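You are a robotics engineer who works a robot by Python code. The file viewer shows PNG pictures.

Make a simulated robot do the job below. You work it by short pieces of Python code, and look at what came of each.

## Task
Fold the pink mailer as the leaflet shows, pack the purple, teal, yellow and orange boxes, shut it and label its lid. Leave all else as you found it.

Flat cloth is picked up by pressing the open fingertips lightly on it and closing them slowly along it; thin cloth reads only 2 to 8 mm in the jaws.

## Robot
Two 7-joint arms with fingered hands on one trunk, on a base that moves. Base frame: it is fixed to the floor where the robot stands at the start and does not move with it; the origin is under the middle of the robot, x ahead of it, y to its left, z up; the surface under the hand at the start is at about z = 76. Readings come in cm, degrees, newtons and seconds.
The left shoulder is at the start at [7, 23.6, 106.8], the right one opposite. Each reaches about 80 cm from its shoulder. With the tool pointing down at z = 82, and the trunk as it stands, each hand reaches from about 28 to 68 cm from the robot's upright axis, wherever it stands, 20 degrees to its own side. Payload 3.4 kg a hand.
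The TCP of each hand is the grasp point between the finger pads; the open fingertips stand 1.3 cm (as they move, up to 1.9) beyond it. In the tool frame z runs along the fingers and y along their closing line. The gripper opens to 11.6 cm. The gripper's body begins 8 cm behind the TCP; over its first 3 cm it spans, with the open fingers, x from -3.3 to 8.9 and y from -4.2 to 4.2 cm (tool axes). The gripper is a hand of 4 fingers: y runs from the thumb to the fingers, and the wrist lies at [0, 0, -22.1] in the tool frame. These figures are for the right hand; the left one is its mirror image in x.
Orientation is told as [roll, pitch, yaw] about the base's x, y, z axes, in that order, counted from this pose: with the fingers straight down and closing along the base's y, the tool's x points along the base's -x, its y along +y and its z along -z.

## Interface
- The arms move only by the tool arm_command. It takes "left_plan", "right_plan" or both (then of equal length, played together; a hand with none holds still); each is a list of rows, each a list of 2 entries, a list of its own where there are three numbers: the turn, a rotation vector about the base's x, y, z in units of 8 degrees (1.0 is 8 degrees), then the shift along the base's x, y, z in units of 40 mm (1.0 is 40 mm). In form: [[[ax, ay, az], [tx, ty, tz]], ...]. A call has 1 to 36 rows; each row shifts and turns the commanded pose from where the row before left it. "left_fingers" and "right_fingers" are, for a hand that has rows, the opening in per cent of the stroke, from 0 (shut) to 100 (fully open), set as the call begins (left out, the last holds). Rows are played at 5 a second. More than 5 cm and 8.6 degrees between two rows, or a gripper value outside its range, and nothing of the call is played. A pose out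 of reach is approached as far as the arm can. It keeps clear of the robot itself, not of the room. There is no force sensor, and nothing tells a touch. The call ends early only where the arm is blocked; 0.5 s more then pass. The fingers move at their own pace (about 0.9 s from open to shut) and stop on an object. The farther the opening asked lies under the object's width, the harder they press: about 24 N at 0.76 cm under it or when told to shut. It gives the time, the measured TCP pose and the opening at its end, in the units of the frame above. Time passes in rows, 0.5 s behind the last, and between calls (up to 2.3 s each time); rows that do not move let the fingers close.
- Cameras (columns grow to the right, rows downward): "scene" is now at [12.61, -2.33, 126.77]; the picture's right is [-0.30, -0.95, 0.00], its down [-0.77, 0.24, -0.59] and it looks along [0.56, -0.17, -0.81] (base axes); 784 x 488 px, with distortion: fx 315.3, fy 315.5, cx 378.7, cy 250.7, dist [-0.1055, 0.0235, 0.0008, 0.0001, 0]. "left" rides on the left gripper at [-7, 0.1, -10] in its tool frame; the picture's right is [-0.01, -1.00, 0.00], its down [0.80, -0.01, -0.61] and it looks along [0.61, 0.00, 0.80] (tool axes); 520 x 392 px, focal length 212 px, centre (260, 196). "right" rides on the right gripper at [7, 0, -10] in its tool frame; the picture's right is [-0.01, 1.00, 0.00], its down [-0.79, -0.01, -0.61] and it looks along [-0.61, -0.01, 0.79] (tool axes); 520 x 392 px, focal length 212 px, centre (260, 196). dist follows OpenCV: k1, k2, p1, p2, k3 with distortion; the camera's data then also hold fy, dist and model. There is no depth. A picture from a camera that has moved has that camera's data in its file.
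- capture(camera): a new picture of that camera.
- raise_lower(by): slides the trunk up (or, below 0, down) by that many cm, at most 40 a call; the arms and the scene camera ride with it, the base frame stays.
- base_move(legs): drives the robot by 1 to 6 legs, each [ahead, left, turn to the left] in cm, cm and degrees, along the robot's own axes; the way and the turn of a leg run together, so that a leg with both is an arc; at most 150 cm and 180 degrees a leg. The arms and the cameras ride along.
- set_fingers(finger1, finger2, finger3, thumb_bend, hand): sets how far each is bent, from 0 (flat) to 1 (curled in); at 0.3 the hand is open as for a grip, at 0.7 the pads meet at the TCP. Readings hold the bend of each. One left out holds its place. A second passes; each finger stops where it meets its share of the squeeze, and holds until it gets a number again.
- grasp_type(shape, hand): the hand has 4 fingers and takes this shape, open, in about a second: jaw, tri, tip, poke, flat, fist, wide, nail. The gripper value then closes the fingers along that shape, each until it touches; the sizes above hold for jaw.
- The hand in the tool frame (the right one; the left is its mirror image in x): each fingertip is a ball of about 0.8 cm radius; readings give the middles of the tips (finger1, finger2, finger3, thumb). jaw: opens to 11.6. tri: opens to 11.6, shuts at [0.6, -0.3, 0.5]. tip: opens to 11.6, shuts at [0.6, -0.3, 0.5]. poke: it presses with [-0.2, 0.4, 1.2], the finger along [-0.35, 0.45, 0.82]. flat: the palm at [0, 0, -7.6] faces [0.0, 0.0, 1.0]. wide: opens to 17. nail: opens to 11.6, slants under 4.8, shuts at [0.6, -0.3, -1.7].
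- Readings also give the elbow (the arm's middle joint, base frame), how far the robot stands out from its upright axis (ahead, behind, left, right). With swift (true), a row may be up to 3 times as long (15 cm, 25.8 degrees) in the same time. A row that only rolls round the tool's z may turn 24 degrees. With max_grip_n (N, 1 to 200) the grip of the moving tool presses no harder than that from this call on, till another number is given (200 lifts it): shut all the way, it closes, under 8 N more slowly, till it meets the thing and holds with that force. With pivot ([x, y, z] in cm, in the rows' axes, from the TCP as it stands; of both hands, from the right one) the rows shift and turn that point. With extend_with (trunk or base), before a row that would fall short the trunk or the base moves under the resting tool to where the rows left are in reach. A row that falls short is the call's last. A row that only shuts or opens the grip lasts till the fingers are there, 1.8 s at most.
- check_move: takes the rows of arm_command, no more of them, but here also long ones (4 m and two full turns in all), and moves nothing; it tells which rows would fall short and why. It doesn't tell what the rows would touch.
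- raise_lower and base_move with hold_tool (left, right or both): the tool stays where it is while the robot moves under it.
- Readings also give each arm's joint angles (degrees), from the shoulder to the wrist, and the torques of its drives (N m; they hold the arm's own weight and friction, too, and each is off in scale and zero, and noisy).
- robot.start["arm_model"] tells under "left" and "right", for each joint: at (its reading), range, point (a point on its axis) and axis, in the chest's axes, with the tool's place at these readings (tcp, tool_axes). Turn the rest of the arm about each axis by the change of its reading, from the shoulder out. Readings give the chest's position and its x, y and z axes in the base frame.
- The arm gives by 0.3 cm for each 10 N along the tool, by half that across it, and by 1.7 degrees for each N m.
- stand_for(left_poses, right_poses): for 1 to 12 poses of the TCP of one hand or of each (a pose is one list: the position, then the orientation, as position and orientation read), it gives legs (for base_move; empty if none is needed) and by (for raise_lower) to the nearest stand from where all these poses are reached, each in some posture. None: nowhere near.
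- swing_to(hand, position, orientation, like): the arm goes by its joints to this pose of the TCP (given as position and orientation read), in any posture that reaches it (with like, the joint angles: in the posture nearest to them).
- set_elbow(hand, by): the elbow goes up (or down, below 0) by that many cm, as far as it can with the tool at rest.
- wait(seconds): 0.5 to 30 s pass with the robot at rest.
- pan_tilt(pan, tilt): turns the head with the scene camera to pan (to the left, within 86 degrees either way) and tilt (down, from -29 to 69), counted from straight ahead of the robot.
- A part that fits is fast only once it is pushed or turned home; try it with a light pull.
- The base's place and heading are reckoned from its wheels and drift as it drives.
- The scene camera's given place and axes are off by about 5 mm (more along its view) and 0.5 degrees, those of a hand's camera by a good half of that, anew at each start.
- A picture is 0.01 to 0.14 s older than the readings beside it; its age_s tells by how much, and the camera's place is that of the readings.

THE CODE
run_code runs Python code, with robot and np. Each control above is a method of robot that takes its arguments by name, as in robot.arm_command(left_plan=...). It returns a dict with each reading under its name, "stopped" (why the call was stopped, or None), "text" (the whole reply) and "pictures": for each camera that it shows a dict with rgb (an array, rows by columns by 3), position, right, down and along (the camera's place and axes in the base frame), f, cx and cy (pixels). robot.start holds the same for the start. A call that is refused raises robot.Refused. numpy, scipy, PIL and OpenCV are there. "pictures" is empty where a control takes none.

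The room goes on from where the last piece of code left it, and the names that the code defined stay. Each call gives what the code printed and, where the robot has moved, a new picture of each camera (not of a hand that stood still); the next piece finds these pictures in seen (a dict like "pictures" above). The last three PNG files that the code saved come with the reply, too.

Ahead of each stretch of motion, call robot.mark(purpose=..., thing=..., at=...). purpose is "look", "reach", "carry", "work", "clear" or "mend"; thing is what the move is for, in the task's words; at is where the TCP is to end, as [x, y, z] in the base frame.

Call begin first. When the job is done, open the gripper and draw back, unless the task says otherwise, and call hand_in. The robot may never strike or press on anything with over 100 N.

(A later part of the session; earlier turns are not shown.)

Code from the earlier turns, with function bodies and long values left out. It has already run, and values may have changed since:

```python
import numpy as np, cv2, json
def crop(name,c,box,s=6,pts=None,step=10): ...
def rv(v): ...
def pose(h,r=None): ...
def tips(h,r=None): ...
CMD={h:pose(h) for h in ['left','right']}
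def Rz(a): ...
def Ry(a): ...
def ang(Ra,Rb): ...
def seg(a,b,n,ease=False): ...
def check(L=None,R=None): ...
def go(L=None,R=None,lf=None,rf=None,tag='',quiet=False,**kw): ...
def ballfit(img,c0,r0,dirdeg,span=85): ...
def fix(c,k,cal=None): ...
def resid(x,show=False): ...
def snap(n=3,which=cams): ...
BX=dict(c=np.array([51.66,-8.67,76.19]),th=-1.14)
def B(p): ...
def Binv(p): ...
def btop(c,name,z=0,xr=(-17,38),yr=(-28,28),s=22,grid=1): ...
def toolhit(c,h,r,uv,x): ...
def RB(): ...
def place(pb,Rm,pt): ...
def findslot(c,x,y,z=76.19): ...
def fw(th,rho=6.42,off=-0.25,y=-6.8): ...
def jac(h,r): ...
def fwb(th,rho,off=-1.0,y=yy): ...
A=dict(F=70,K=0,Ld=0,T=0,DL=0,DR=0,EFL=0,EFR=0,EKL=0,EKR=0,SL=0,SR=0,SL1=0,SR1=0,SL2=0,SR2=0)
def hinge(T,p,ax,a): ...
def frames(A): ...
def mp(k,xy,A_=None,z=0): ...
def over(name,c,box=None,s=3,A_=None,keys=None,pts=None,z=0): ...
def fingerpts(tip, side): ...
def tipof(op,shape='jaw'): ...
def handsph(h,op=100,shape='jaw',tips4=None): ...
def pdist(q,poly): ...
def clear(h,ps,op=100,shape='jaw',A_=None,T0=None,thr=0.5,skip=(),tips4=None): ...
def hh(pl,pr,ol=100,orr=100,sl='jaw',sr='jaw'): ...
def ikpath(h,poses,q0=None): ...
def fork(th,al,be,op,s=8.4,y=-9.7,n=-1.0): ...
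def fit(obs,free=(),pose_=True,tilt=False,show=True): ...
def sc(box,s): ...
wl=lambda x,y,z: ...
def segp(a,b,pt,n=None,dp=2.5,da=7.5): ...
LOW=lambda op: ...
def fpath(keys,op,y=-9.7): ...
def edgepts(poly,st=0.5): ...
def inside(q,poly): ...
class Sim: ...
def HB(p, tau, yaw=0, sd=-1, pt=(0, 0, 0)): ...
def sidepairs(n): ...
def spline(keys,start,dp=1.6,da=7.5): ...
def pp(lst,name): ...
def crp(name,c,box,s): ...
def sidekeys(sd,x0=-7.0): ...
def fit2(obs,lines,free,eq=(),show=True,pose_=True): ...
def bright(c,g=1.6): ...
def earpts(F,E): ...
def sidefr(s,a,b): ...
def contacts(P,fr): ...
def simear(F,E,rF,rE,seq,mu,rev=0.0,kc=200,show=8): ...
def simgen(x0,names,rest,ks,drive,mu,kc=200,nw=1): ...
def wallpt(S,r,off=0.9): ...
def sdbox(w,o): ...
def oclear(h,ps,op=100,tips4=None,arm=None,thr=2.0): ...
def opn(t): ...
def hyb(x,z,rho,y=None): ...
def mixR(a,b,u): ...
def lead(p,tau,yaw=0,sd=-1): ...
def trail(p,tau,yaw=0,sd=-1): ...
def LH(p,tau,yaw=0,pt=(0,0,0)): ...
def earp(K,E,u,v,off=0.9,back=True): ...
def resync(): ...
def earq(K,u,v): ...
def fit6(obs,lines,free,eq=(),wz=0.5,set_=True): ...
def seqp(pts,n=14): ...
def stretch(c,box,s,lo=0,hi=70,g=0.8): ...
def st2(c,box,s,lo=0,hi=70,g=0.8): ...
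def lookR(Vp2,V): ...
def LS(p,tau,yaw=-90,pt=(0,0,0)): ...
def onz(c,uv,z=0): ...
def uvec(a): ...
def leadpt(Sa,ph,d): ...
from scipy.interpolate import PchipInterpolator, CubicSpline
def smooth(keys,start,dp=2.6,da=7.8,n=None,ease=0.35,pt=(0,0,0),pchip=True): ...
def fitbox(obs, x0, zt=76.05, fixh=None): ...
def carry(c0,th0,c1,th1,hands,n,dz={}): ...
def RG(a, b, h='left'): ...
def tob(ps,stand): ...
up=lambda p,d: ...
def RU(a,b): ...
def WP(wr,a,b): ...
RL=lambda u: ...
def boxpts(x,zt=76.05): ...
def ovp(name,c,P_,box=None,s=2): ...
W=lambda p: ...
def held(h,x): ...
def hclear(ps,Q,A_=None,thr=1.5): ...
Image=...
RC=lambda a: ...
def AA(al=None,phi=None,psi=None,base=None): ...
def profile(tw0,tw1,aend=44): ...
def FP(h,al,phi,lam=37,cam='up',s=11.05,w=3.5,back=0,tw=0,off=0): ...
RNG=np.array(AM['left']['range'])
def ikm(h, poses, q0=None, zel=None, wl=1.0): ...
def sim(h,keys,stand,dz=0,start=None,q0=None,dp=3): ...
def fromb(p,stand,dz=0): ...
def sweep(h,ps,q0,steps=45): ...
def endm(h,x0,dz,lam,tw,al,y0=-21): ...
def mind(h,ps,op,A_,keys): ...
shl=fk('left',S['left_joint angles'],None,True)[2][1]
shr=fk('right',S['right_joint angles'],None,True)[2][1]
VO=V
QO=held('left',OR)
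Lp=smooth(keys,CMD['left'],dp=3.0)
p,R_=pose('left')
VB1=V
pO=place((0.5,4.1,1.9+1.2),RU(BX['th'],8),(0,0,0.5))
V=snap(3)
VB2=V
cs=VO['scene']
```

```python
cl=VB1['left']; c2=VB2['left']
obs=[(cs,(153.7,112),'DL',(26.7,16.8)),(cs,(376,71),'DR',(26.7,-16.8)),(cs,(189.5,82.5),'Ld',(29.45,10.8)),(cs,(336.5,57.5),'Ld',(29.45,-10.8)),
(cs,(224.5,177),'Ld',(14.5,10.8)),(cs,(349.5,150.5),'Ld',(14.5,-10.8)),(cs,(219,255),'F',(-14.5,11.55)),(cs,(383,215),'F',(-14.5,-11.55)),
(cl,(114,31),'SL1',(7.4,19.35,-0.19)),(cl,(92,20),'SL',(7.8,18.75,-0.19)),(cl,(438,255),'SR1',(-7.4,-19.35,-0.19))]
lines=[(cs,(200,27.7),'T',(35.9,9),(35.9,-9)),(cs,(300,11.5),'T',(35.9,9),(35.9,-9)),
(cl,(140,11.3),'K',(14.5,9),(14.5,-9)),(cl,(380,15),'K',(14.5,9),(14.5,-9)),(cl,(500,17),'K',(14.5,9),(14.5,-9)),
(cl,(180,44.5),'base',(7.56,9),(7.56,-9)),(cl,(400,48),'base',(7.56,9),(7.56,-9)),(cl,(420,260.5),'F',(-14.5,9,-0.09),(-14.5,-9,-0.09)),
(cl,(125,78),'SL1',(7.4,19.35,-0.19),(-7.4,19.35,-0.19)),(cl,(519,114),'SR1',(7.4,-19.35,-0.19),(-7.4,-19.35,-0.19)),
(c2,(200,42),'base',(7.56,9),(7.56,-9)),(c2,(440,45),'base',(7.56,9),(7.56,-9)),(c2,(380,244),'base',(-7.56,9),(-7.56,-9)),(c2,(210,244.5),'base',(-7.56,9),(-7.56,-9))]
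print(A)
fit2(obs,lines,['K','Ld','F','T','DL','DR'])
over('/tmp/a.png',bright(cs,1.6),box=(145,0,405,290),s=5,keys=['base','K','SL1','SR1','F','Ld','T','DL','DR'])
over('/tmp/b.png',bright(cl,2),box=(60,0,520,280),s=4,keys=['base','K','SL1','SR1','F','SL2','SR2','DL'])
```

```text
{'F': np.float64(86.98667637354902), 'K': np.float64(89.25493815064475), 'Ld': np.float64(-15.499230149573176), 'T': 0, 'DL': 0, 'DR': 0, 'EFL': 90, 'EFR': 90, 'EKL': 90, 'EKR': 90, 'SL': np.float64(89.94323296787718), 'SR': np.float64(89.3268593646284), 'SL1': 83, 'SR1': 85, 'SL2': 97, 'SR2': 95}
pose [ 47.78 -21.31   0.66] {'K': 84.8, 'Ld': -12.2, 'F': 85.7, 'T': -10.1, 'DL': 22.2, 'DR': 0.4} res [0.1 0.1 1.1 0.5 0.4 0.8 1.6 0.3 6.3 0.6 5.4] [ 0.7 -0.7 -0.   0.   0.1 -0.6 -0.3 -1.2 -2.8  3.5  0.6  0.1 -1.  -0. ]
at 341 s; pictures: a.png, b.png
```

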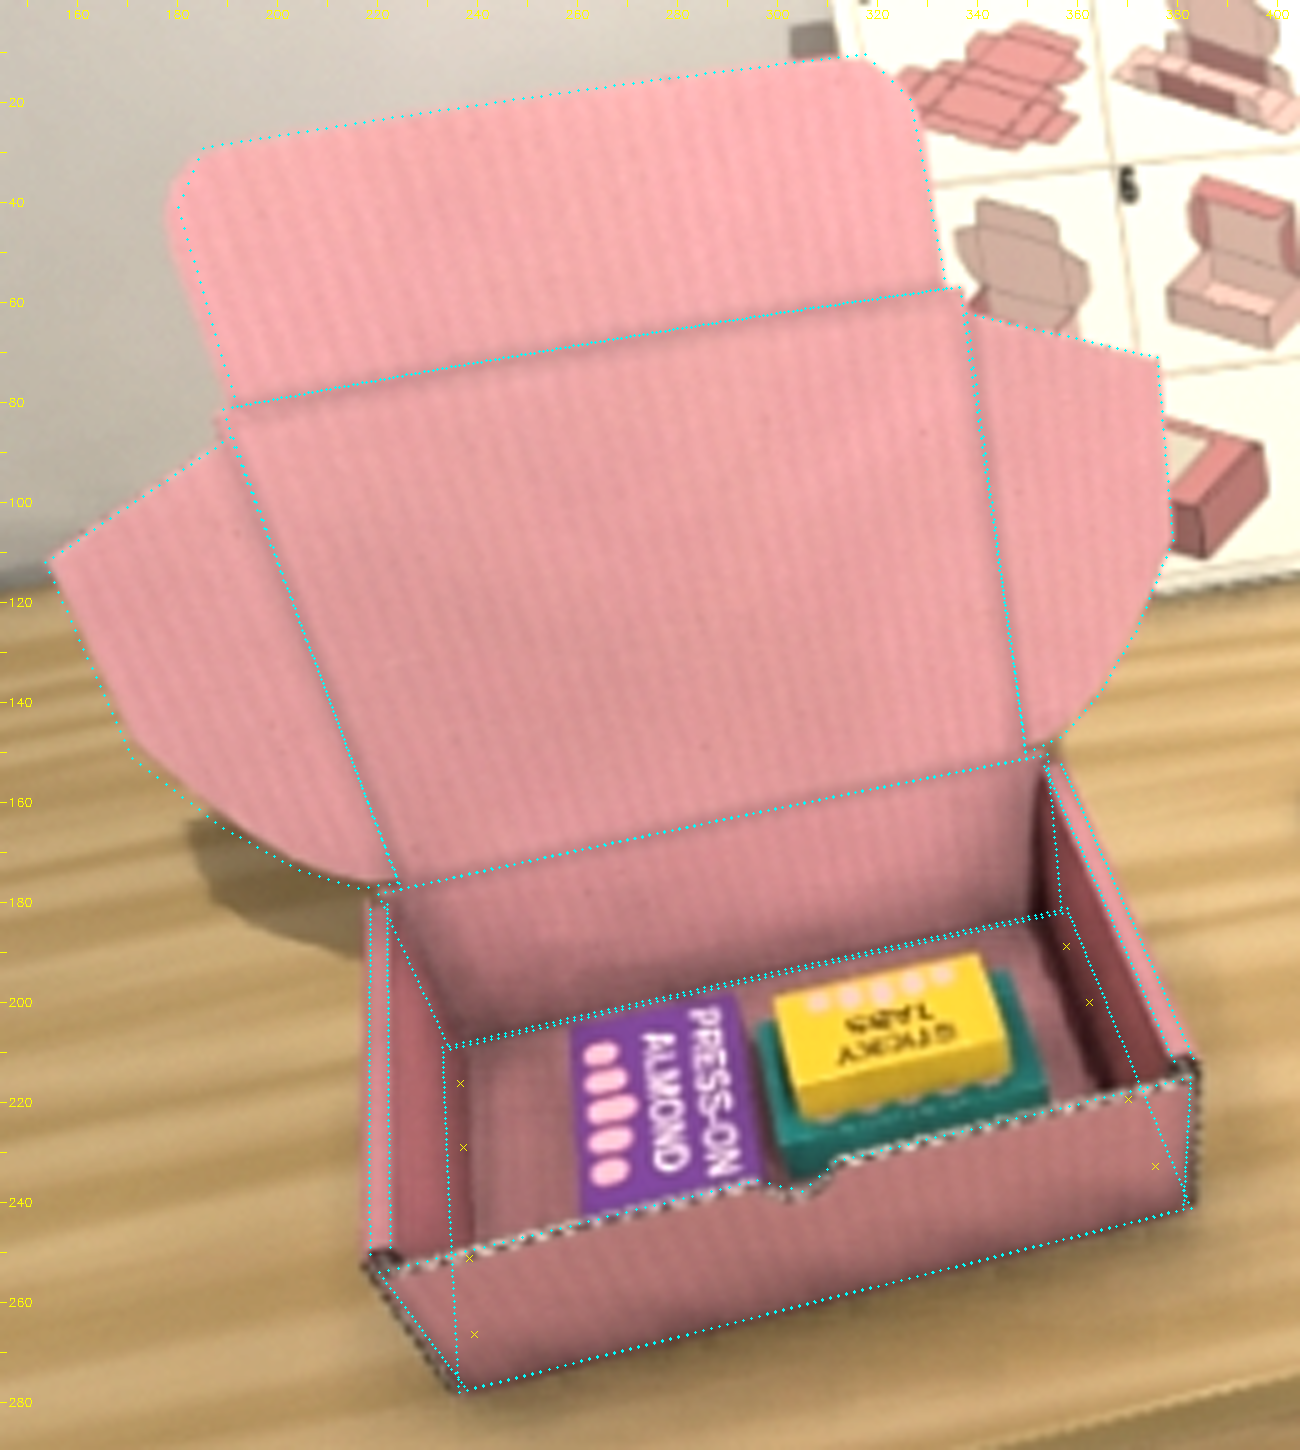

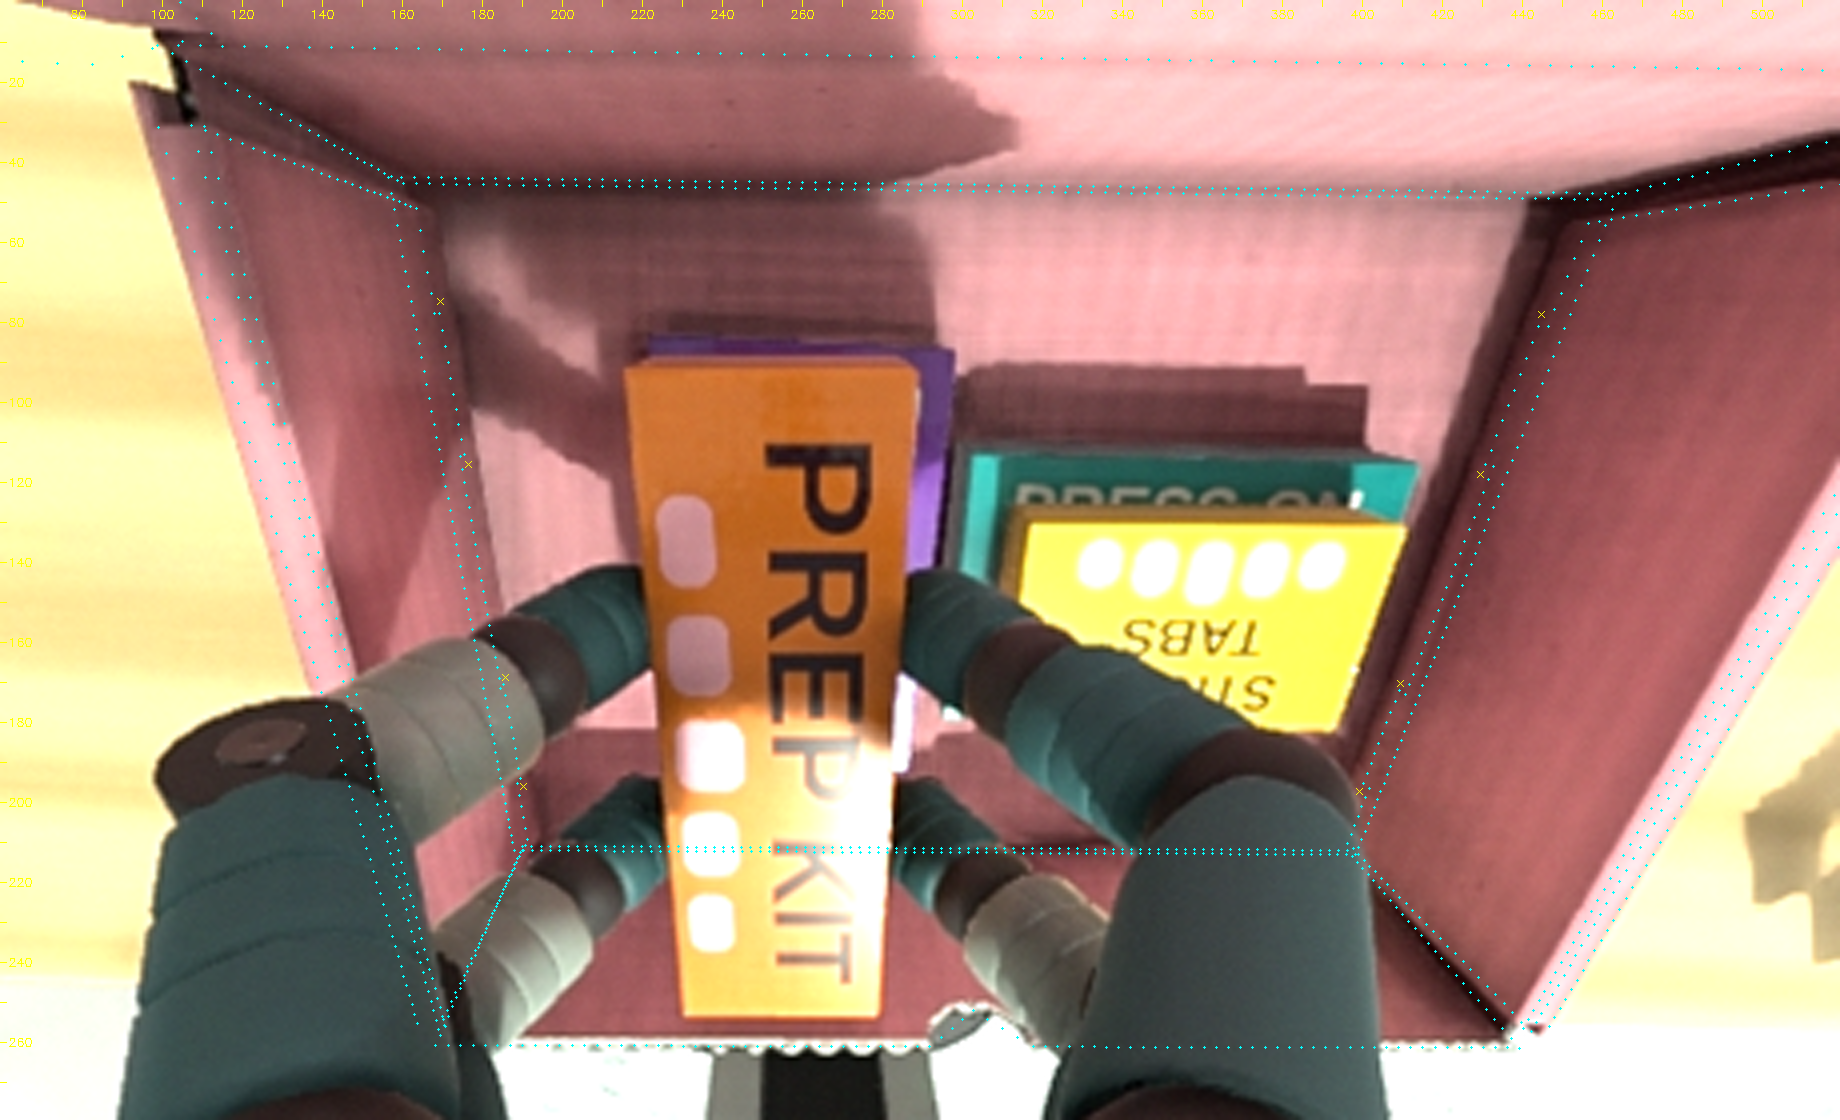

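```python
A.update(T=0,DL=0,DR=0)
fit2(obs,lines,['K','Ld','F'])
al0=180-A['K']-A['Ld']; print(al0)
def prof2(tw0,tw1,aend=41,ph=96):
    return [(al0,0,tw0),(al0-3,22,tw0*0.75),(al0-7,45,tw0*0.35),(al0-12,68,tw1*0.3),(al0-18,86,tw1*0.8),(82,ph,tw1),(70,ph,tw1),(55,ph,tw1),(aend,ph,tw1)]
for lam,s_,tw0,tw1 in [(20,10.3,-20,0),(20,11,-20,6),(24,11,-20,4),(24,11,-15,4),(26,10.8,-15,2)]:
    print('lam',lam,'s',s_,'tw',tw0,tw1)
    P=prof2(tw0,tw1)
    print('  ',[('%.1f'%mind('left',FP('left',a,f,lam=lam,s=s_,w=3.6,tw=t),4,AA(a,f),['T','Ld'])[0]) for a,f,t in P],[mind('left',FP('left',a,f,lam=lam,s=s_,w=3.6,tw=t),4,AA(a,f),['T'])[1] for a,f,t in P[2:6]])
    for h in ('left','right'):
        keys=[FP(h,a,f,lam=lam,s=s_,w=3.6,tw=t) for a,f,t in P]
        r=ikpath(h,[keys[0]],[100,30,-85,55,-68,88,-141])[0]
        sw=sweep(h,keys[-1],[100,35,-115,135,-160,95,30],steps=22)
        ok=[x for x in sw if min(np.delete(np.minimum(x[3]-RNG[:,0],RNG[:,1]-x[3]),3))>3]
        print('   ',h,r[0].round(0),np.linalg.norm(r[2]-(shl if h=='left' else shr)).round(1),'end elbow z %.0f..%.0f'%(min(x[4][2] for x in ok),max(x[4][2] for x in ok)) if ok else 'none',ok[len(ok)//2][3].round(0) if ok else '')
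```

```text
pose [ 47.78 -21.3    0.71] {'K': 84.9, 'Ld': -10.6, 'F': 85.6} res [1.7 0.5 1.3 0.5 0.4 0.7 1.6 0.3 6.5 0.5 5.3] [ 1.6  0.3 -0.2  0.   0.2 -0.7 -0.1 -1.2 -3.   3.4  0.6  0.2 -0.9 -0. ]
105.75281706371425
lam 20 s 10.3 tw -20 0
   ['1.1', '1.1', '0.4', '0.7', '0.6', '0.5', '0.5', '0.5', '0.5'] ['T/cam', 'T/cam', 'T/cam', 'T/cam']
    left [ 107.   21.  -86.   45.  -71.   95. -145.] 55.5 end elbow z 97..120 [ 123.   32. -120.  140. -146.   89.   34.]
    right [ 107.   22.  -86.   44.  -71.   96. -147.] 55.6 end elbow z 97..120 [ 124.   36. -122.  141. -148.   87.   32.]
lam 20 s 11 tw -20 6
   ['1.1', '1.1', '0.9', '1.2', '1.0', '0.8', '0.8', '0.8', '0.8'] ['T/cam', 'T/cam', 'T/cam', 'T/thmid']
    left [ 107.   20.  -86.   42.  -71.   96. -146.] 55.9 end elbow z 98..120 [ 127.   37. -125.  144. -151.   81.   34.]
    right [ 107.   20.  -86.   41.  -71.   96. -149.] 56.0 end elbow z 99..118 [ 123.   44. -123.  145. -154.   80.   29.]
lam 24 s 11 tw -20 4
   ['1.1', '1.1', '1.2', '1.2', '1.1', '0.9', '0.9', '0.9', '0.9'] ['T/cam', 'T/cam', 'T/cam', 'T/cam']
    left [ 106.   22.  -85.   45.  -69.   94. -145.] 55.5 end elbow z 103..120 [ 132.   28. -130.  143. -151.   84.   44.]
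    right [ 106.   23.  -85.   44.  -69.   95. -147.] 55.7 end elbow z 105..118 [ 133.   32. -133.  145. -154.   82.   43.]
lam 24 s 11 tw -15 4
   ['1.2', '1.2', '1.2', '1.2', '1.1', '0.9', '0.9', '0.9', '0.9'] ['T/cam', 'T/cam', 'T/cam', 'T/cam']
    left [ 107.   14.  -85.   28.  -68.  101. -152.] 57.4 end elbow z 103..120 [ 132.   28. -130.  143. -151.   84.   44.]
    right [ 107.   14.  -85.   25.  -68.  102. -156.] 57.6 end elbow z 105..118 [ 133.   32. -133.  145. -154.   82.   43.]
lam 26 s 10.8 tw -15 2
   ['1.2', '1.2', '1.2', '1.3', '1.1', '0.9', '0.9', '0.9', '0.9'] ['T/cam', 'T/cam', 'T/cam', 'T/cam']
    left [ 106.   16.  -84.   32.  -67.   99. -151.] 57.1 end elbow z 105..120 [ 133.   23. -132.  142. -150.   87.   48.]
    right [ 106.   16.  -84.   29.  -67.  100. -154.] 57.3 end elbow z 106..119 [ 134.   27. -134.  144. -153.   85.   47.]
at 341 s; pictures: none, as the robot has not moved
```

```python
LAM,SS,WW=20,11.0,3.6
aL=FP('left',al0,0,lam=LAM,s=SS,w=10.6,tw=-26); aR=FP('right',al0,0,lam=LAM,s=SS,w=10.6,tw=-26)
print(aL[0],aR[0])
def tilt_roll(Ra,Rb,droll,u,v):
    # z axis goes the short way (share v), the roll goes by droll (share u)
    za,zb=Ra[:,2],Rb[:,2]; ax=np.cross(za,zb); an=np.degrees(np.arctan2(np.linalg.norm(ax),za@zb)); ax/=np.linalg.norm(ax)
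    M=(rv(ax*an)@Ra).T@Rb; r=np.degrees(np.arctan2(M[1,0],M[0,0])); r+=360*round((droll-r)/360)
    return rv(ax*an*v)@Ra@Rz(r*u)
R1=CMD['right'][1]; p1=CMD['right'][0]
keysR=[(p1+(aR[0]-p1)*f+np.array([0,-3*np.sin(np.pi*f),0]),tilt_roll(R1,aR[1],-215,u,v)) for f,u,v in ((0.15,.2,.25),(0.35,.4,.55),(0.55,.6,.8),(0.78,.8,.95))]+[aR]
Rp=smooth(keysR,CMD['right'],dp=3,da=8.1)
pl=CMD['left']
keysL=[(pl[0]+np.array([-0.5,0,4.5]),RU(0,9)),(np.array([47,-14,88.5]),Ry(-14)@RU(-15,3)),(np.array([48.5,-6,91.5]),Ry(-25)@RU(-45,10)),(np.array([53,0,93.3]),Ry(-36)@RU(-75,17)),aL]
Lp=smooth(keysL,pl,n=len(Rp))
print(len(Rp))
for h,P_,op in (('left',Lp,39),('right',Rp,39)):
    ik=ikpath(h,P_)
    for i,(p,k) in enumerate(zip(P_,ik)):
        if i%2==0 or i==len(P_)-1 or clear(h,p,op,thr=1.2): print(h,i,p[0].round(1),k[0].round(0),'D %.1f'%np.linalg.norm(k[2]-(shl if h=='left' else shr)),clear(h,p,op,thr=1.2))
check(L=Lp,R=Rp)
```

```text
[58.67221953  0.38892656 94.02413623] [ 59.20687645 -42.71516334  94.02413623]
27
left 0 [ 47.8 -17.3  80.7] [104.  20. -97.  87. -84.  85. -22.] D 45.8 
left 2 [ 47.5 -17.3  83.5] [106.  20. -95.  87. -82.  88. -23.] D 45.8 
left 4 [ 47.2 -16.4  86.4] [109.  22. -94.  91. -83.  89. -27.] D 44.7 
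left 6 [ 47.  -14.   88.5] [112.  29. -93.  98. -86.  88. -36.] D 42.1 
left 8 [ 47.2 -11.7  89.7] [113.  36. -92. 105. -88.  86. -46.] D 39.9 
left 10 [47.6 -9.2 90.5] [113.  42. -91. 109. -91.  84. -56.] D 38.2 
left 12 [48.2 -6.9 91.2] [113.  49. -91. 113. -94.  80. -67.] D 36.7 
left 14 [49.  -4.8 91.9] [113.  55. -91. 117. -97.  76. -79.] D 35.1 
left 16 [50.2 -2.5 92.5] [ 112.   62.  -91.  119. -100.   69.  -94.] D 34.4 
left 18 [51.7 -0.7 93. ] [ 111.   65.  -91.  116.  -98.   64. -110.] D 35.4 
left 20 [53.4  0.1 93.4] [ 110.   63.  -90.  108.  -91.   64. -123.] D 38.5 
left 22 [55.2  0.3 93.7] [ 110.   55.  -90.   93.  -81.   72. -133.] D 43.8 
left 24 [57.3  0.4 93.9] [ 110.   43.  -90.   72.  -73.   83. -141.] D 50.0 
left 26 [58.7  0.4 94. ] [ 110.   34.  -90.   56.  -70.   90. -147.] D 53.7 
right 0 [ 38.4 -50.6  83. ] [ 91.  72. -76. 116. -83. 103.  76.] D 35.5 
right 2 [ 39.3 -50.7  83.5] [ 91.  72. -75. 114. -82. 102.  61.] D 36.3 
right 4 [ 40.6 -50.7  84.2] [ 91.  71. -74. 111. -82. 102.  43.] D 37.5 
right 6 [ 42.1 -50.7  85. ] [ 91.  70. -73. 108. -82. 101.  24.] D 38.8 
right 8 [ 43.8 -50.6  85.9] [ 92.  68. -72. 104. -81. 100.   6.] D 40.3 
right 10 [ 45.5 -50.5  86.8] [ 92.  66. -71.  99. -81.  99. -13.] D 41.8 
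right 12 [ 47.1 -50.2  87.7] [ 92.  64. -70.  95. -81.  98. -31.] D 43.2 
right 14 [ 48.8 -49.6  88.5] [ 92.  61. -69.  91. -81.  98. -48.] D 44.6 
right 16 [ 50.6 -48.8  89.5] [ 92.  57. -69.  86. -82.  98. -66.] D 46.1 
right 18 [ 52.6 -47.7  90.5] [ 93.  53. -68.  81. -82.  98. -84.] D 47.8 
right 20 [ 54.5 -46.4  91.6] [  95.   48.  -68.   74.  -83.   98. -102.] D 49.5 
right 22 [ 56.4 -45.   92.5] [  96.   42.  -68.   67.  -85.   98. -120.] D 51.3 
right 24 [ 58.2 -43.6  93.5] [  98.   36.  -68.   59.  -86.   99. -137.] D 53.0 
right 26 [ 59.2 -42.7  94. ] [  99.   33.  -69.   54.  -87.   99. -148.] D 54.0 
every row is in reach
left fingertips at the last pose, as now bent (base frame): [[61.9, -1.1, 94.7], [61.6, 2.5, 93.3], [55.6, 1.5, 92.4], [56.0, -2.0, 93.6]]
right fingertips at the last pose, as now bent (base frame): [[63.6, -41.4, 94.9], [63.2, -44.9, 93.6], [55.1, -43.8, 92.3], [55.4, -40.3, 93.7]]
at 341 s; pictures: scene
```

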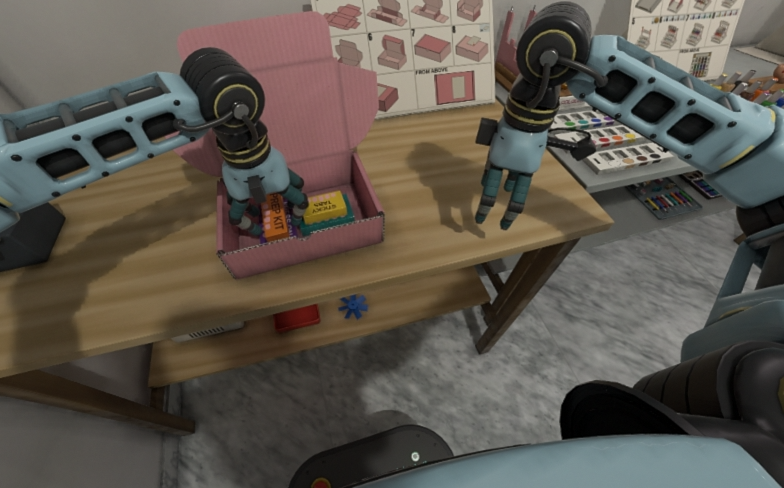

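```python
keysL=[(pl[0]+np.array([-0.5,0,4.5]),RU(-2,9)),(np.array([47,-14,88.5]),Ry(-10)@RU(-20,3)),(np.array([48.7,-6,91.5]),Ry(-11)@RU(-48,9)),(np.array([53,0,93.3]),Ry(-11)@RU(-72,16)),aL]
Lp=smooth(keysL,pl,n=len(Rp))
ik=ikpath('left',Lp)
for i,(p,k) in enumerate(zip(Lp,ik)):
    if i%2==0 or clear('left',p,39,thr=1.3): print(i,p[0].round(1),k[0].round(0),'D %.1f'%np.linalg.norm(k[2]-shl),clear('left',p,39,thr=1.3))
check(L=Lp,R=Rp)
```

```text
0 [ 47.8 -17.3  80.6] [104.  20. -97.  87. -84.  85. -23.] D 45.8 
2 [ 47.6 -17.3  82.9] [106.  20. -96.  88. -83.  87. -24.] D 45.7 
4 [ 47.3 -17.1  85.2] [108.  21. -94.  88. -82.  89. -27.] D 45.5 
6 [ 47.1 -15.6  87.2] [110.  24. -93.  91. -82.  90. -35.] D 44.6 
8 [ 47.  -13.7  88.7] [111.  28. -92.  95. -82.  90. -45.] D 43.4 
10 [ 47.2 -11.6  89.7] [111.  33. -91.  97. -83.  90. -55.] D 42.5 
12 [47.8 -9.2 90.5] [111.  38. -90.  99. -83.  90. -66.] D 42.0 
14 [48.4 -6.8 91.2] [111.  42. -88.  99. -83.  89. -78.] D 41.8 
16 [49.3 -4.5 91.9] [110.  46. -87.  98. -82.  88. -91.] D 42.2 
18 [50.6 -2.1 92.6] [ 109.   49.  -86.   95.  -80.   87. -106.] D 43.4 
20 [52.2 -0.3 93.1] [ 108.   49.  -85.   88.  -78.   87. -120.] D 45.5 
22 [54.2  0.2 93.5] [ 107.   46.  -84.   79.  -76.   89. -130.] D 48.2 
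24 [56.9  0.4 93.9] [ 107.   39.  -84.   66.  -75.   91. -140.] D 51.5 
26 [58.7  0.4 94. ] [ 107.   34.  -84.   56.  -75.   92. -147.] D 53.7 
every row is in reach
left fingertips at the last pose, as now bent (base frame): [[61.9, -1.1, 94.7], [61.6, 2.5, 93.3], [55.6, 1.5, 92.4], [56.0, -2.0, 93.6]]
right fingertips at the last pose, as now bent (base frame): [[63.6, -41.4, 94.9], [63.2, -44.9, 93.6], [55.1, -43.8, 92.3], [55.4, -40.3, 93.7]]
at 341 s; pictures: scene
```

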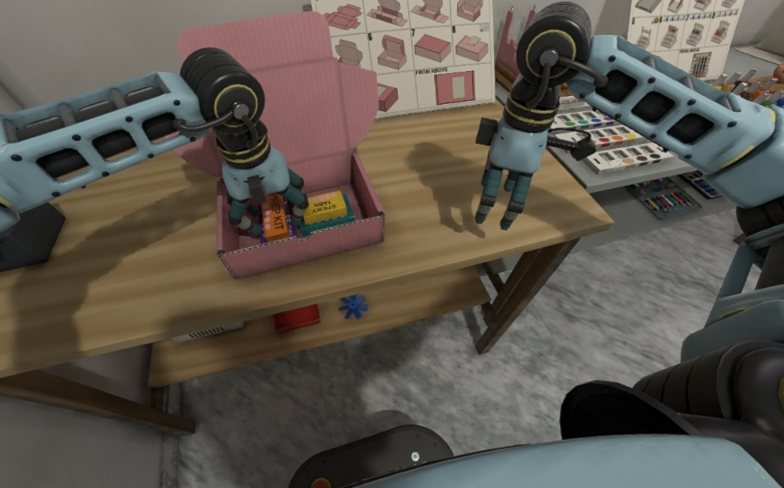

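```python
gL=FP('left',al0,0,lam=LAM,s=SS,w=WW,tw=-23)
robot.mark(purpose='reach',thing='dust flaps of the mailer lid',at=[float(v) for v in gL[0]])
go(L=Lp,R=Rp,rf=39,tag='to flaps')
V=snap(3); VF=V
over('/tmp/a.png',bright(V['left'],1.6),s=3,keys=['K','SL1','SR1','F','Ld','T','DL','DR'])
over('/tmp/b.png',bright(V['right'],1.3),s=3,keys=['K','SL1','SR1','F','Ld','T','DL','DR'])
```

```text
left p [58.76  0.45 93.91] ori [9.0, -19.4, -83.6] err [ 0.09  0.06 -0.11] [-0.2  0.3 -0.1] open 4.45 elb [27.22, 16.1, 104.02] q [105.2, 34.5, -81.6, 57.6, -76.7, 92.9, -145.7]
right p [ 59.16 -42.79  93.98] ori [9.3, 19.2, -95.1] err [-0.05 -0.07 -0.04] [-0.  -0.  -0.2] open 4.51 elb [28.04, -57.12, 101.48] q [97.9, 33.5, -66.3, 56.2, -88.1, 99.1, -147.4]
at 348 s; pictures: scene, right, left, a.png, b.png
```

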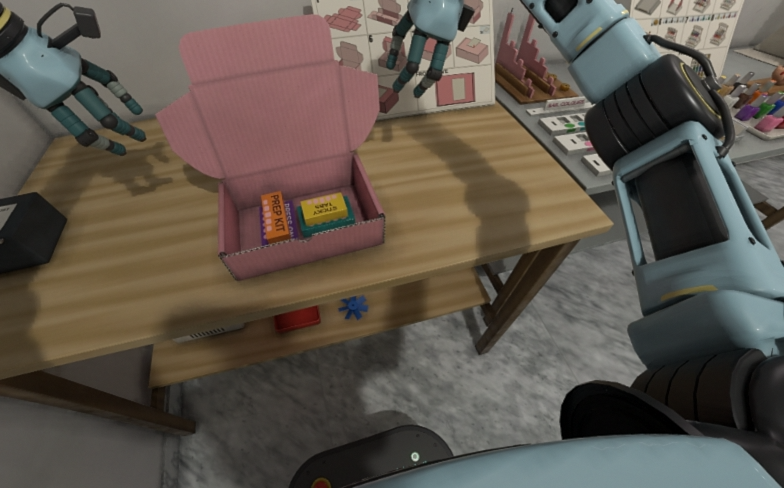

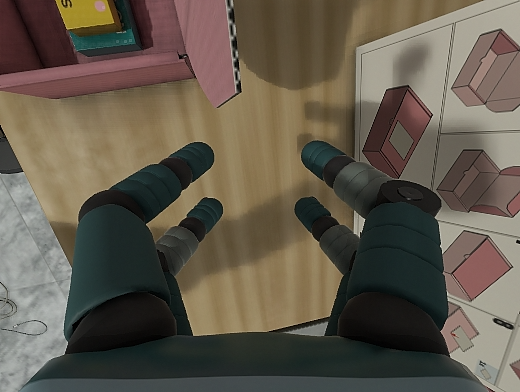

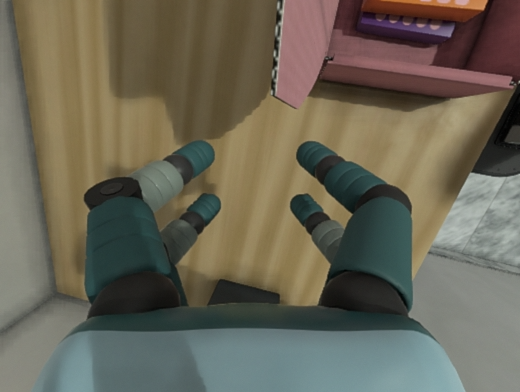

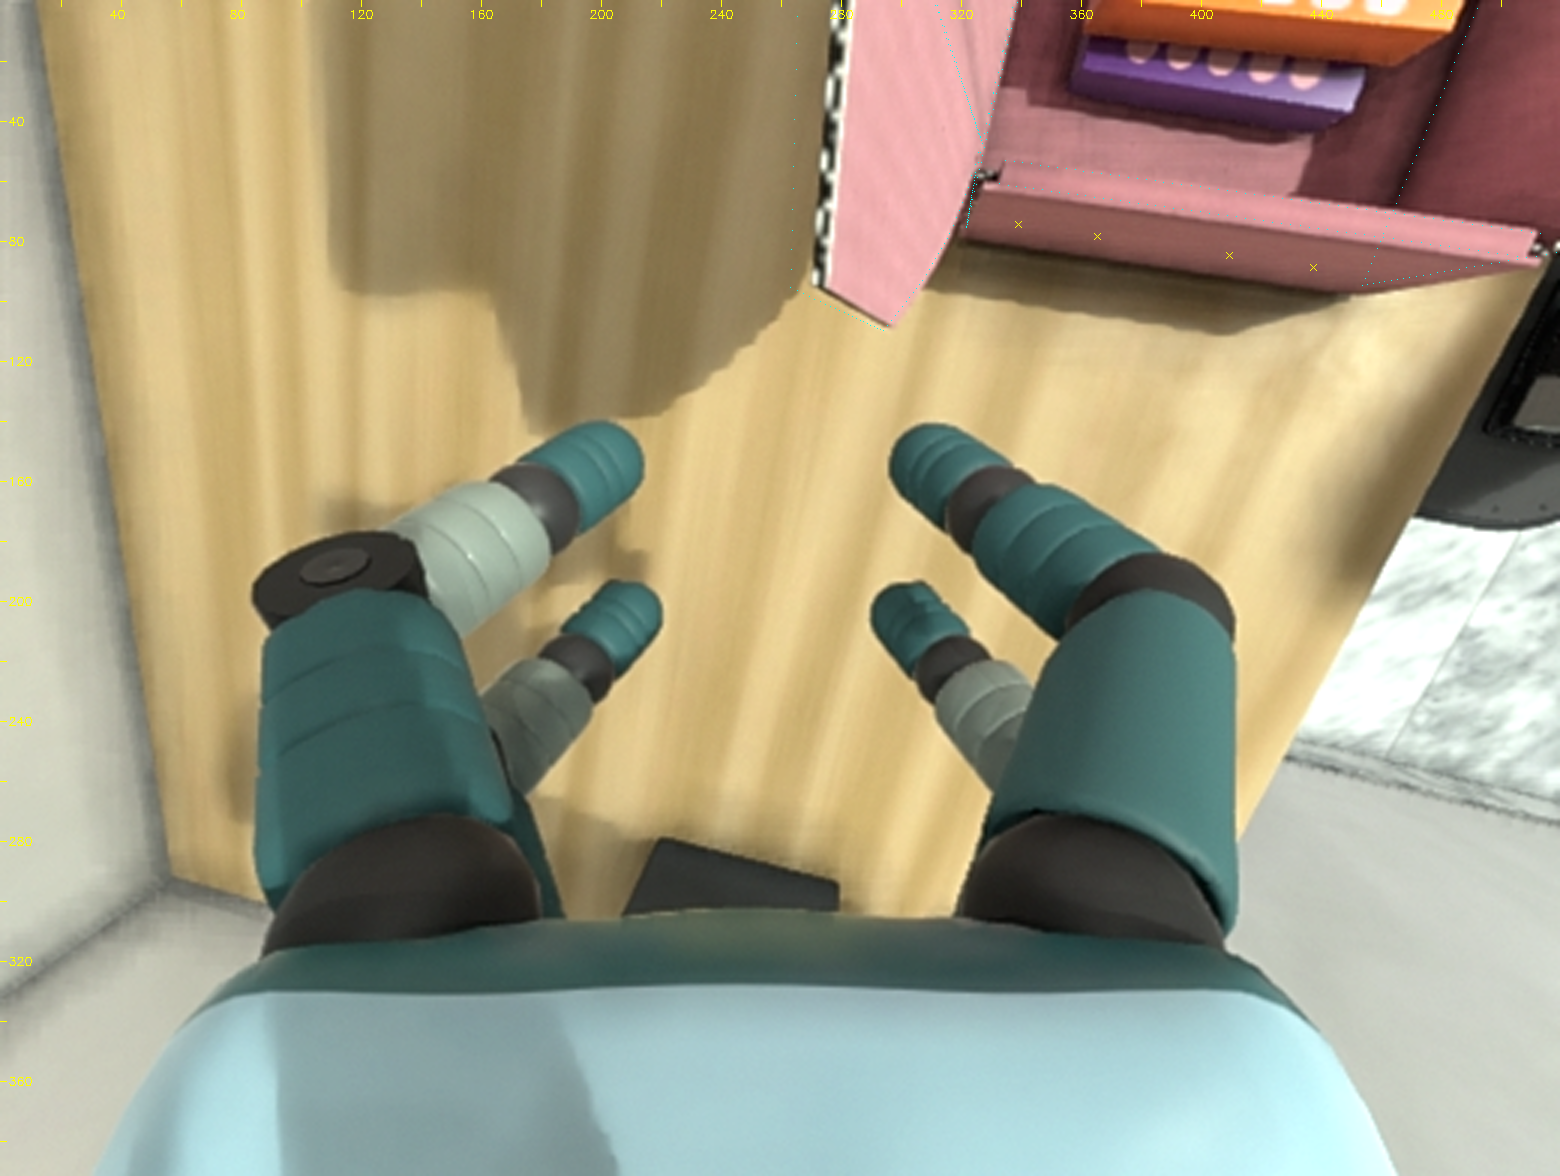

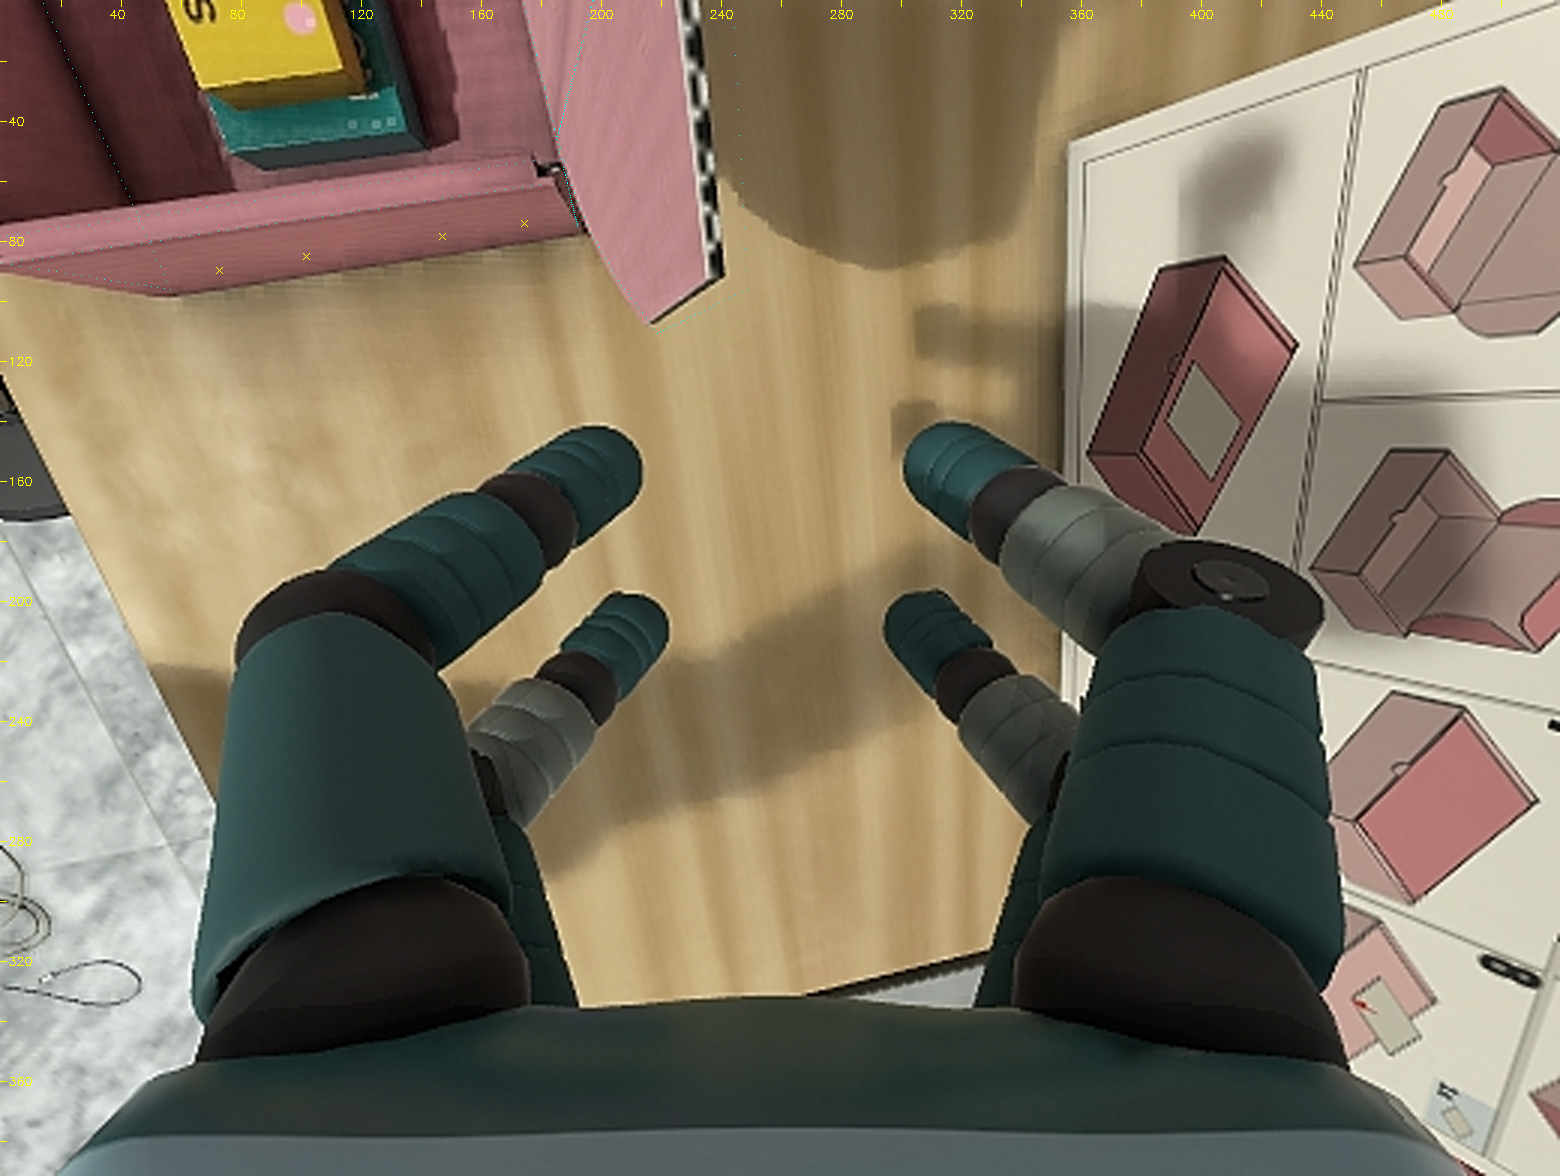

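```python
l_,r_=V['left'],V['right']
obs2=[(l_,(276.5,95.5),'DL',(26.7,16.8)),(l_,(297.5,108.5),'DL',(21,16.8)),(r_,(234,93.5),'DR',(26.7,-16.8)),(r_,(216,107.5),'DR',(21,-16.8))]
lines2=[(l_,(283,0),'DL',(26.7,16.8),(28.7,10.9)),(r_,(226,0),'DR',(26.7,-16.8),(28.7,-10.9))]
fit2(obs[:8]+obs2*2,lines[:8]+lines[10:]+lines2,['K','Ld','F','DL','DR'],eq=[('DL','DR',0.3)])
A.update(DL=0,DR=0)
fit2(obs[:8]+obs2*2,lines[:8]+lines[10:]+lines2,['K','Ld','F'])
al0=180-A['K']-A['Ld']; print(al0)
P=[(al0,0,-22),(al0-3,22,-17),(al0-7,45,-8),(al0-12,68,0),(al0-17,86,2),(83,96,3)]
G={h:[FP(h,a,f,lam=LAM,s=SS,w=WW,tw=t) for a,f,t in P] for h in ('left','right')}
E={h:[FP(h,a,96,lam=LAM,s=SS,w=WW,tw=3) for a in (70,55,41)] for h in ('left','right')}
for h in G:
    for p in smooth([G[h][0]],CMD[h],dp=1.5): print(h,clear(h,p,39,thr=1.0))
def few(keys,start):
    out=[]
    for k in keys: out+=seg(start if not out else out[-1],k) if False else [k]
    return out
Lq=smooth([G['left'][0]],CMD['left'],n=4)+smooth(G['left'][1:]+E['left'],G['left'][0],dp=3,da=8)
Rq=smooth([G['right'][0]],CMD['right'],n=4)+smooth(G['right'][1:]+E['right'],G['right'][0],dp=3,da=8)
print(len(Lq),len(Rq))
check(L=Lq,R=Rq)
```

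```text
pose [ 47.79 -21.26   0.79] {'K': 84.6, 'Ld': -6.8, 'F': 85.5, 'DL': -0.7, 'DR': -0.7} res [1.4 1.4 2.8 1.1 0.5 0.6 1.3 0.6 3.1 2.8 3.2 2.9 3.1 2.8 3.2 2.9] [ 1.6  0.3  0.3  0.7  0.8 -0.7  0.  -1.1  0.5  0.5 -0.8 -0.  -0.8  0.8]
pose [ 47.79 -21.25   0.78] {'K': 84.4, 'Ld': -6.8, 'F': 85.5} res [1.4 1.5 2.7 1.  0.4 0.6 1.3 0.6 3.1 2.9 2.9 3.2 3.1 2.9 2.9 3.2] [ 1.6  0.3  0.6  1.   1.  -0.7  0.  -1.1  0.5  0.4 -0.8 -0.  -0.2  0.4]
102.38921560773458
left 
left 
left 
left 
left 
right 
right 
right 
right 
right 
23 23
every row is in reach
left fingertips at the last pose, as now bent (base frame): [[45.8, -7.7, 89.0], [44.6, -8.0, 85.4], [44.8, -14.2, 86.0], [46.1, -13.8, 89.4]]
right fingertips at the last pose, as now bent (base frame): [[46.3, -35.0, 89.0], [44.9, -34.6, 85.5], [45.0, -28.6, 86.1], [46.2, -28.8, 89.6]]
at 348 s; pictures: scene
```

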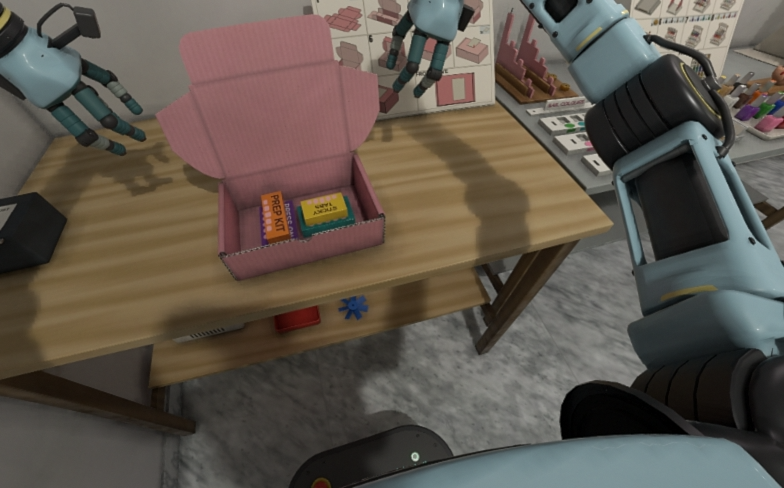

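```python
WW=3.4
G={h:[FP(h,a,f,lam=LAM,s=SS,w=WW,tw=t) for a,f,t in P] for h in ('left','right')}
robot.mark(purpose='reach',thing='dust flaps of the mailer lid',at=[float(v) for v in G['left'][0][0]])
go(L=smooth([G['left'][0]],CMD['left'],n=5),R=smooth([G['right'][0]],CMD['right'],n=5),lf=27,rf=27,tag='onto flaps')
go(L=[G['left'][0]],R=[G['right'][0]],lf=4,rf=4,tag='cage flaps')
def inpanel(h,k,A_=None):
    q=Binv(tips(h)); return (np.c_[q,np.ones(4)]@np.linalg.inv(frames(A_ or A)[k]).T)[:,:3].round(2)
print(inpanel('left','DL')); print(inpanel('right','DR'))
V=snap(2)
```

```text
left p [58.24 -6.87 94.24] ori [8.7, -19.8, -84.5] err [ 0.05 -0.12  0.06] [-0.3  0.1  0.2] open 2.99 elb [28.26, 13.15, 104.54] q [105.0, 27.8, -81.1, 59.3, -76.8, 91.0, -138.5]
right p [ 58.67 -35.53  94.18] ori [8.8, 19.5, -93.7] err [ 0.09 -0.06  0.  ] [-0.  0.  0.] open 3.09 elb [29.88, -54.4, 101.95] q [98.0, 27.0, -66.6, 58.3, -87.9, 97.6, -140.5]
left p [58.22 -6.91 94.23] ori [8.6, -19.7, -84.5] err [ 0.03 -0.16  0.05] [-0.2  0.2  0.2] open 0.7 elb [28.42, 12.91, 104.45] q [105.0, 27.7, -81.1, 59.2, -76.8, 91.1, -138.5]
right p [ 58.65 -35.54  94.19] ori [8.7, 19.6, -93.7] err [ 0.07 -0.07  0.01] [0.1 0.1 0. ] open 0.71 elb [29.5, -54.13, 101.78] q [98.0, 26.9, -66.6, 58.1, -87.9, 97.7, -140.5]
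[[26.7  12.45 -0.77]
 [25.37 15.94 -0.7 ]
 [24.8  15.83  0.8 ]
 [26.08 12.36  0.68]]
[[ 26.52 -12.6   -0.75]
 [ 25.28 -16.26  -0.85]
 [ 24.8  -16.06   0.64]
 [ 26.1  -12.56   0.69]]
at 351 s; pictures: scene, right, left
```

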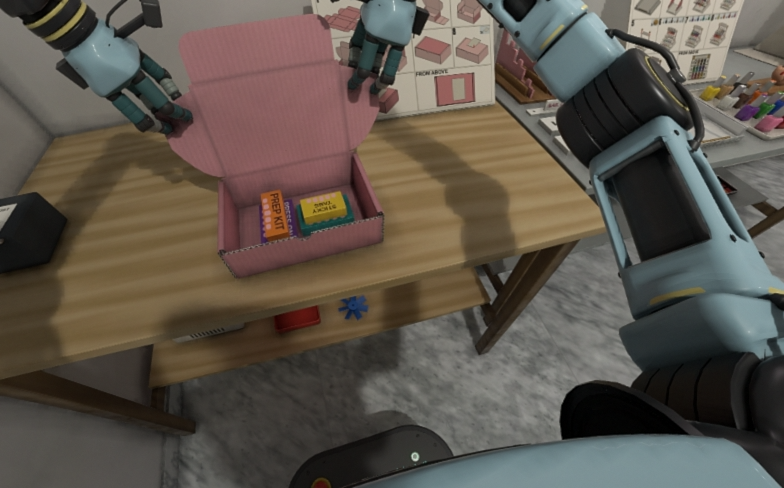

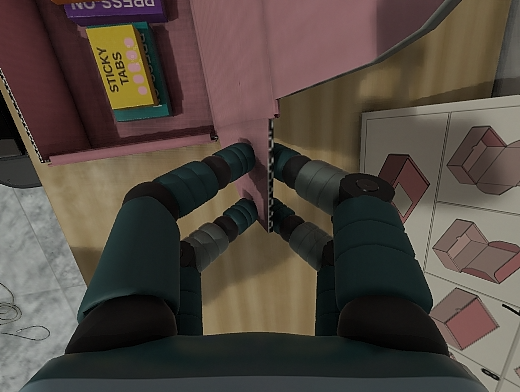

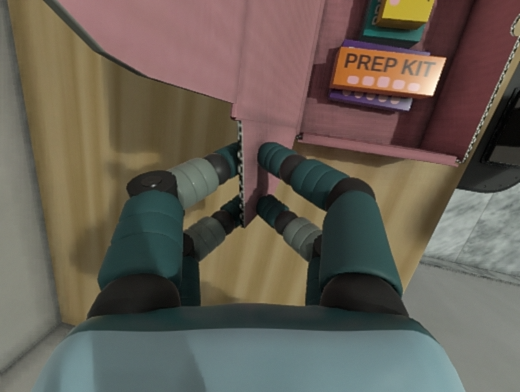

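```python
Pp=np.array([(al0,0,-22),(al0-2.5,22,-17),(al0-6,45,-8),(al0-10,68,0),(al0-15,86,2),(83,96,3)])
uu=np.r_[0,np.cumsum(np.linalg.norm(np.diff(Pp,axis=0),axis=1))]; fP=PchipInterpolator(uu/uu[-1],Pp)
n=16; tt=np.linspace(0,1,400); v=np.minimum(1,0.4+0.6*np.minimum(tt,1-tt)/0.15); U=np.interp(np.arange(1,n+1)/n,tt,np.cumsum(v)/v.sum())
Q={h:[FP(h,a,f,lam=LAM,s=SS,w=WW,tw=t) for a,f,t in fP(U)] for h in ('left','right')}
print(max(ang(a[1],b[1]) for a,b in zip([CMD['left']]+Q['left'][:-1],Q['left'])))
print([('%.1f'%mind('left',p,4,AA(a,f),['T','Ld'])[0]) for p,(a,f,t) in zip(Q['left'],fP(U))])
print(hh(Q['left'][-1],Q['right'][-1],4,4))
robot.mark(purpose='work',thing='dust flaps of the mailer lid',at=[float(v) for v in Q['left'][-1][0]])
go(L=Q['left'],R=Q['right'],tag='roll flaps')
A.update(AA(83,96))
print(inpanel('left','DL')); print(inpanel('right','DR'))
V=snap(2)
over('/tmp/a.png',bright(V['scene'],1.5),box=(130,0,430,300),s=4,keys=['K','SL1','SR1','F','Ld','T','DL','DR'])
over('/tmp/b.png',bright(V['left'],1.8),s=3,keys=['K','SL1','SR1','F','Ld','T','DL','DR'])
```

```text
6.798846603425339
['0.9', '0.9', '0.9', '0.9', '0.9', '1.0', '0.9', '0.8', '0.8', '1.0', '1.0', '0.9', '0.9', '0.8', '0.7', '0.6']
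wrist-wrist 11.2
left p [ 51.11 -10.77  93.93] ori [-4.0, -27.2, 7.3] err [ 0.07 -0.02  0.01] [-0.1 -0.3  0.1] open 0.7 elb [25.8, 15.59, 107.64] q [115.1, 33.3, -90.8, 97.8, -91.9, 87.4, -19.4]
right p [ 51.22 -31.65  93.97] ori [-4.0, 26.8, 174.4] err [-0.11  0.01  0.05] [0.2 0.1 0. ] open 0.74 elb [28.06, -57.15, 102.0] q [99.3, 33.9, -71.4, 98.6, -103.1, 99.0, -23.4]
[[26.42 12.38 -0.74]
 [25.07 16.05 -0.89]
 [25.01 16.    0.59]
 [26.35 12.56  0.69]]
[[ 26.5  -12.56  -0.71]
 [ 25.12 -16.12  -0.8 ]
 [ 25.17 -16.19   0.64]
 [ 26.39 -12.71   0.72]]
at 355 s; pictures: scene, right, left, a.png, b.png
```

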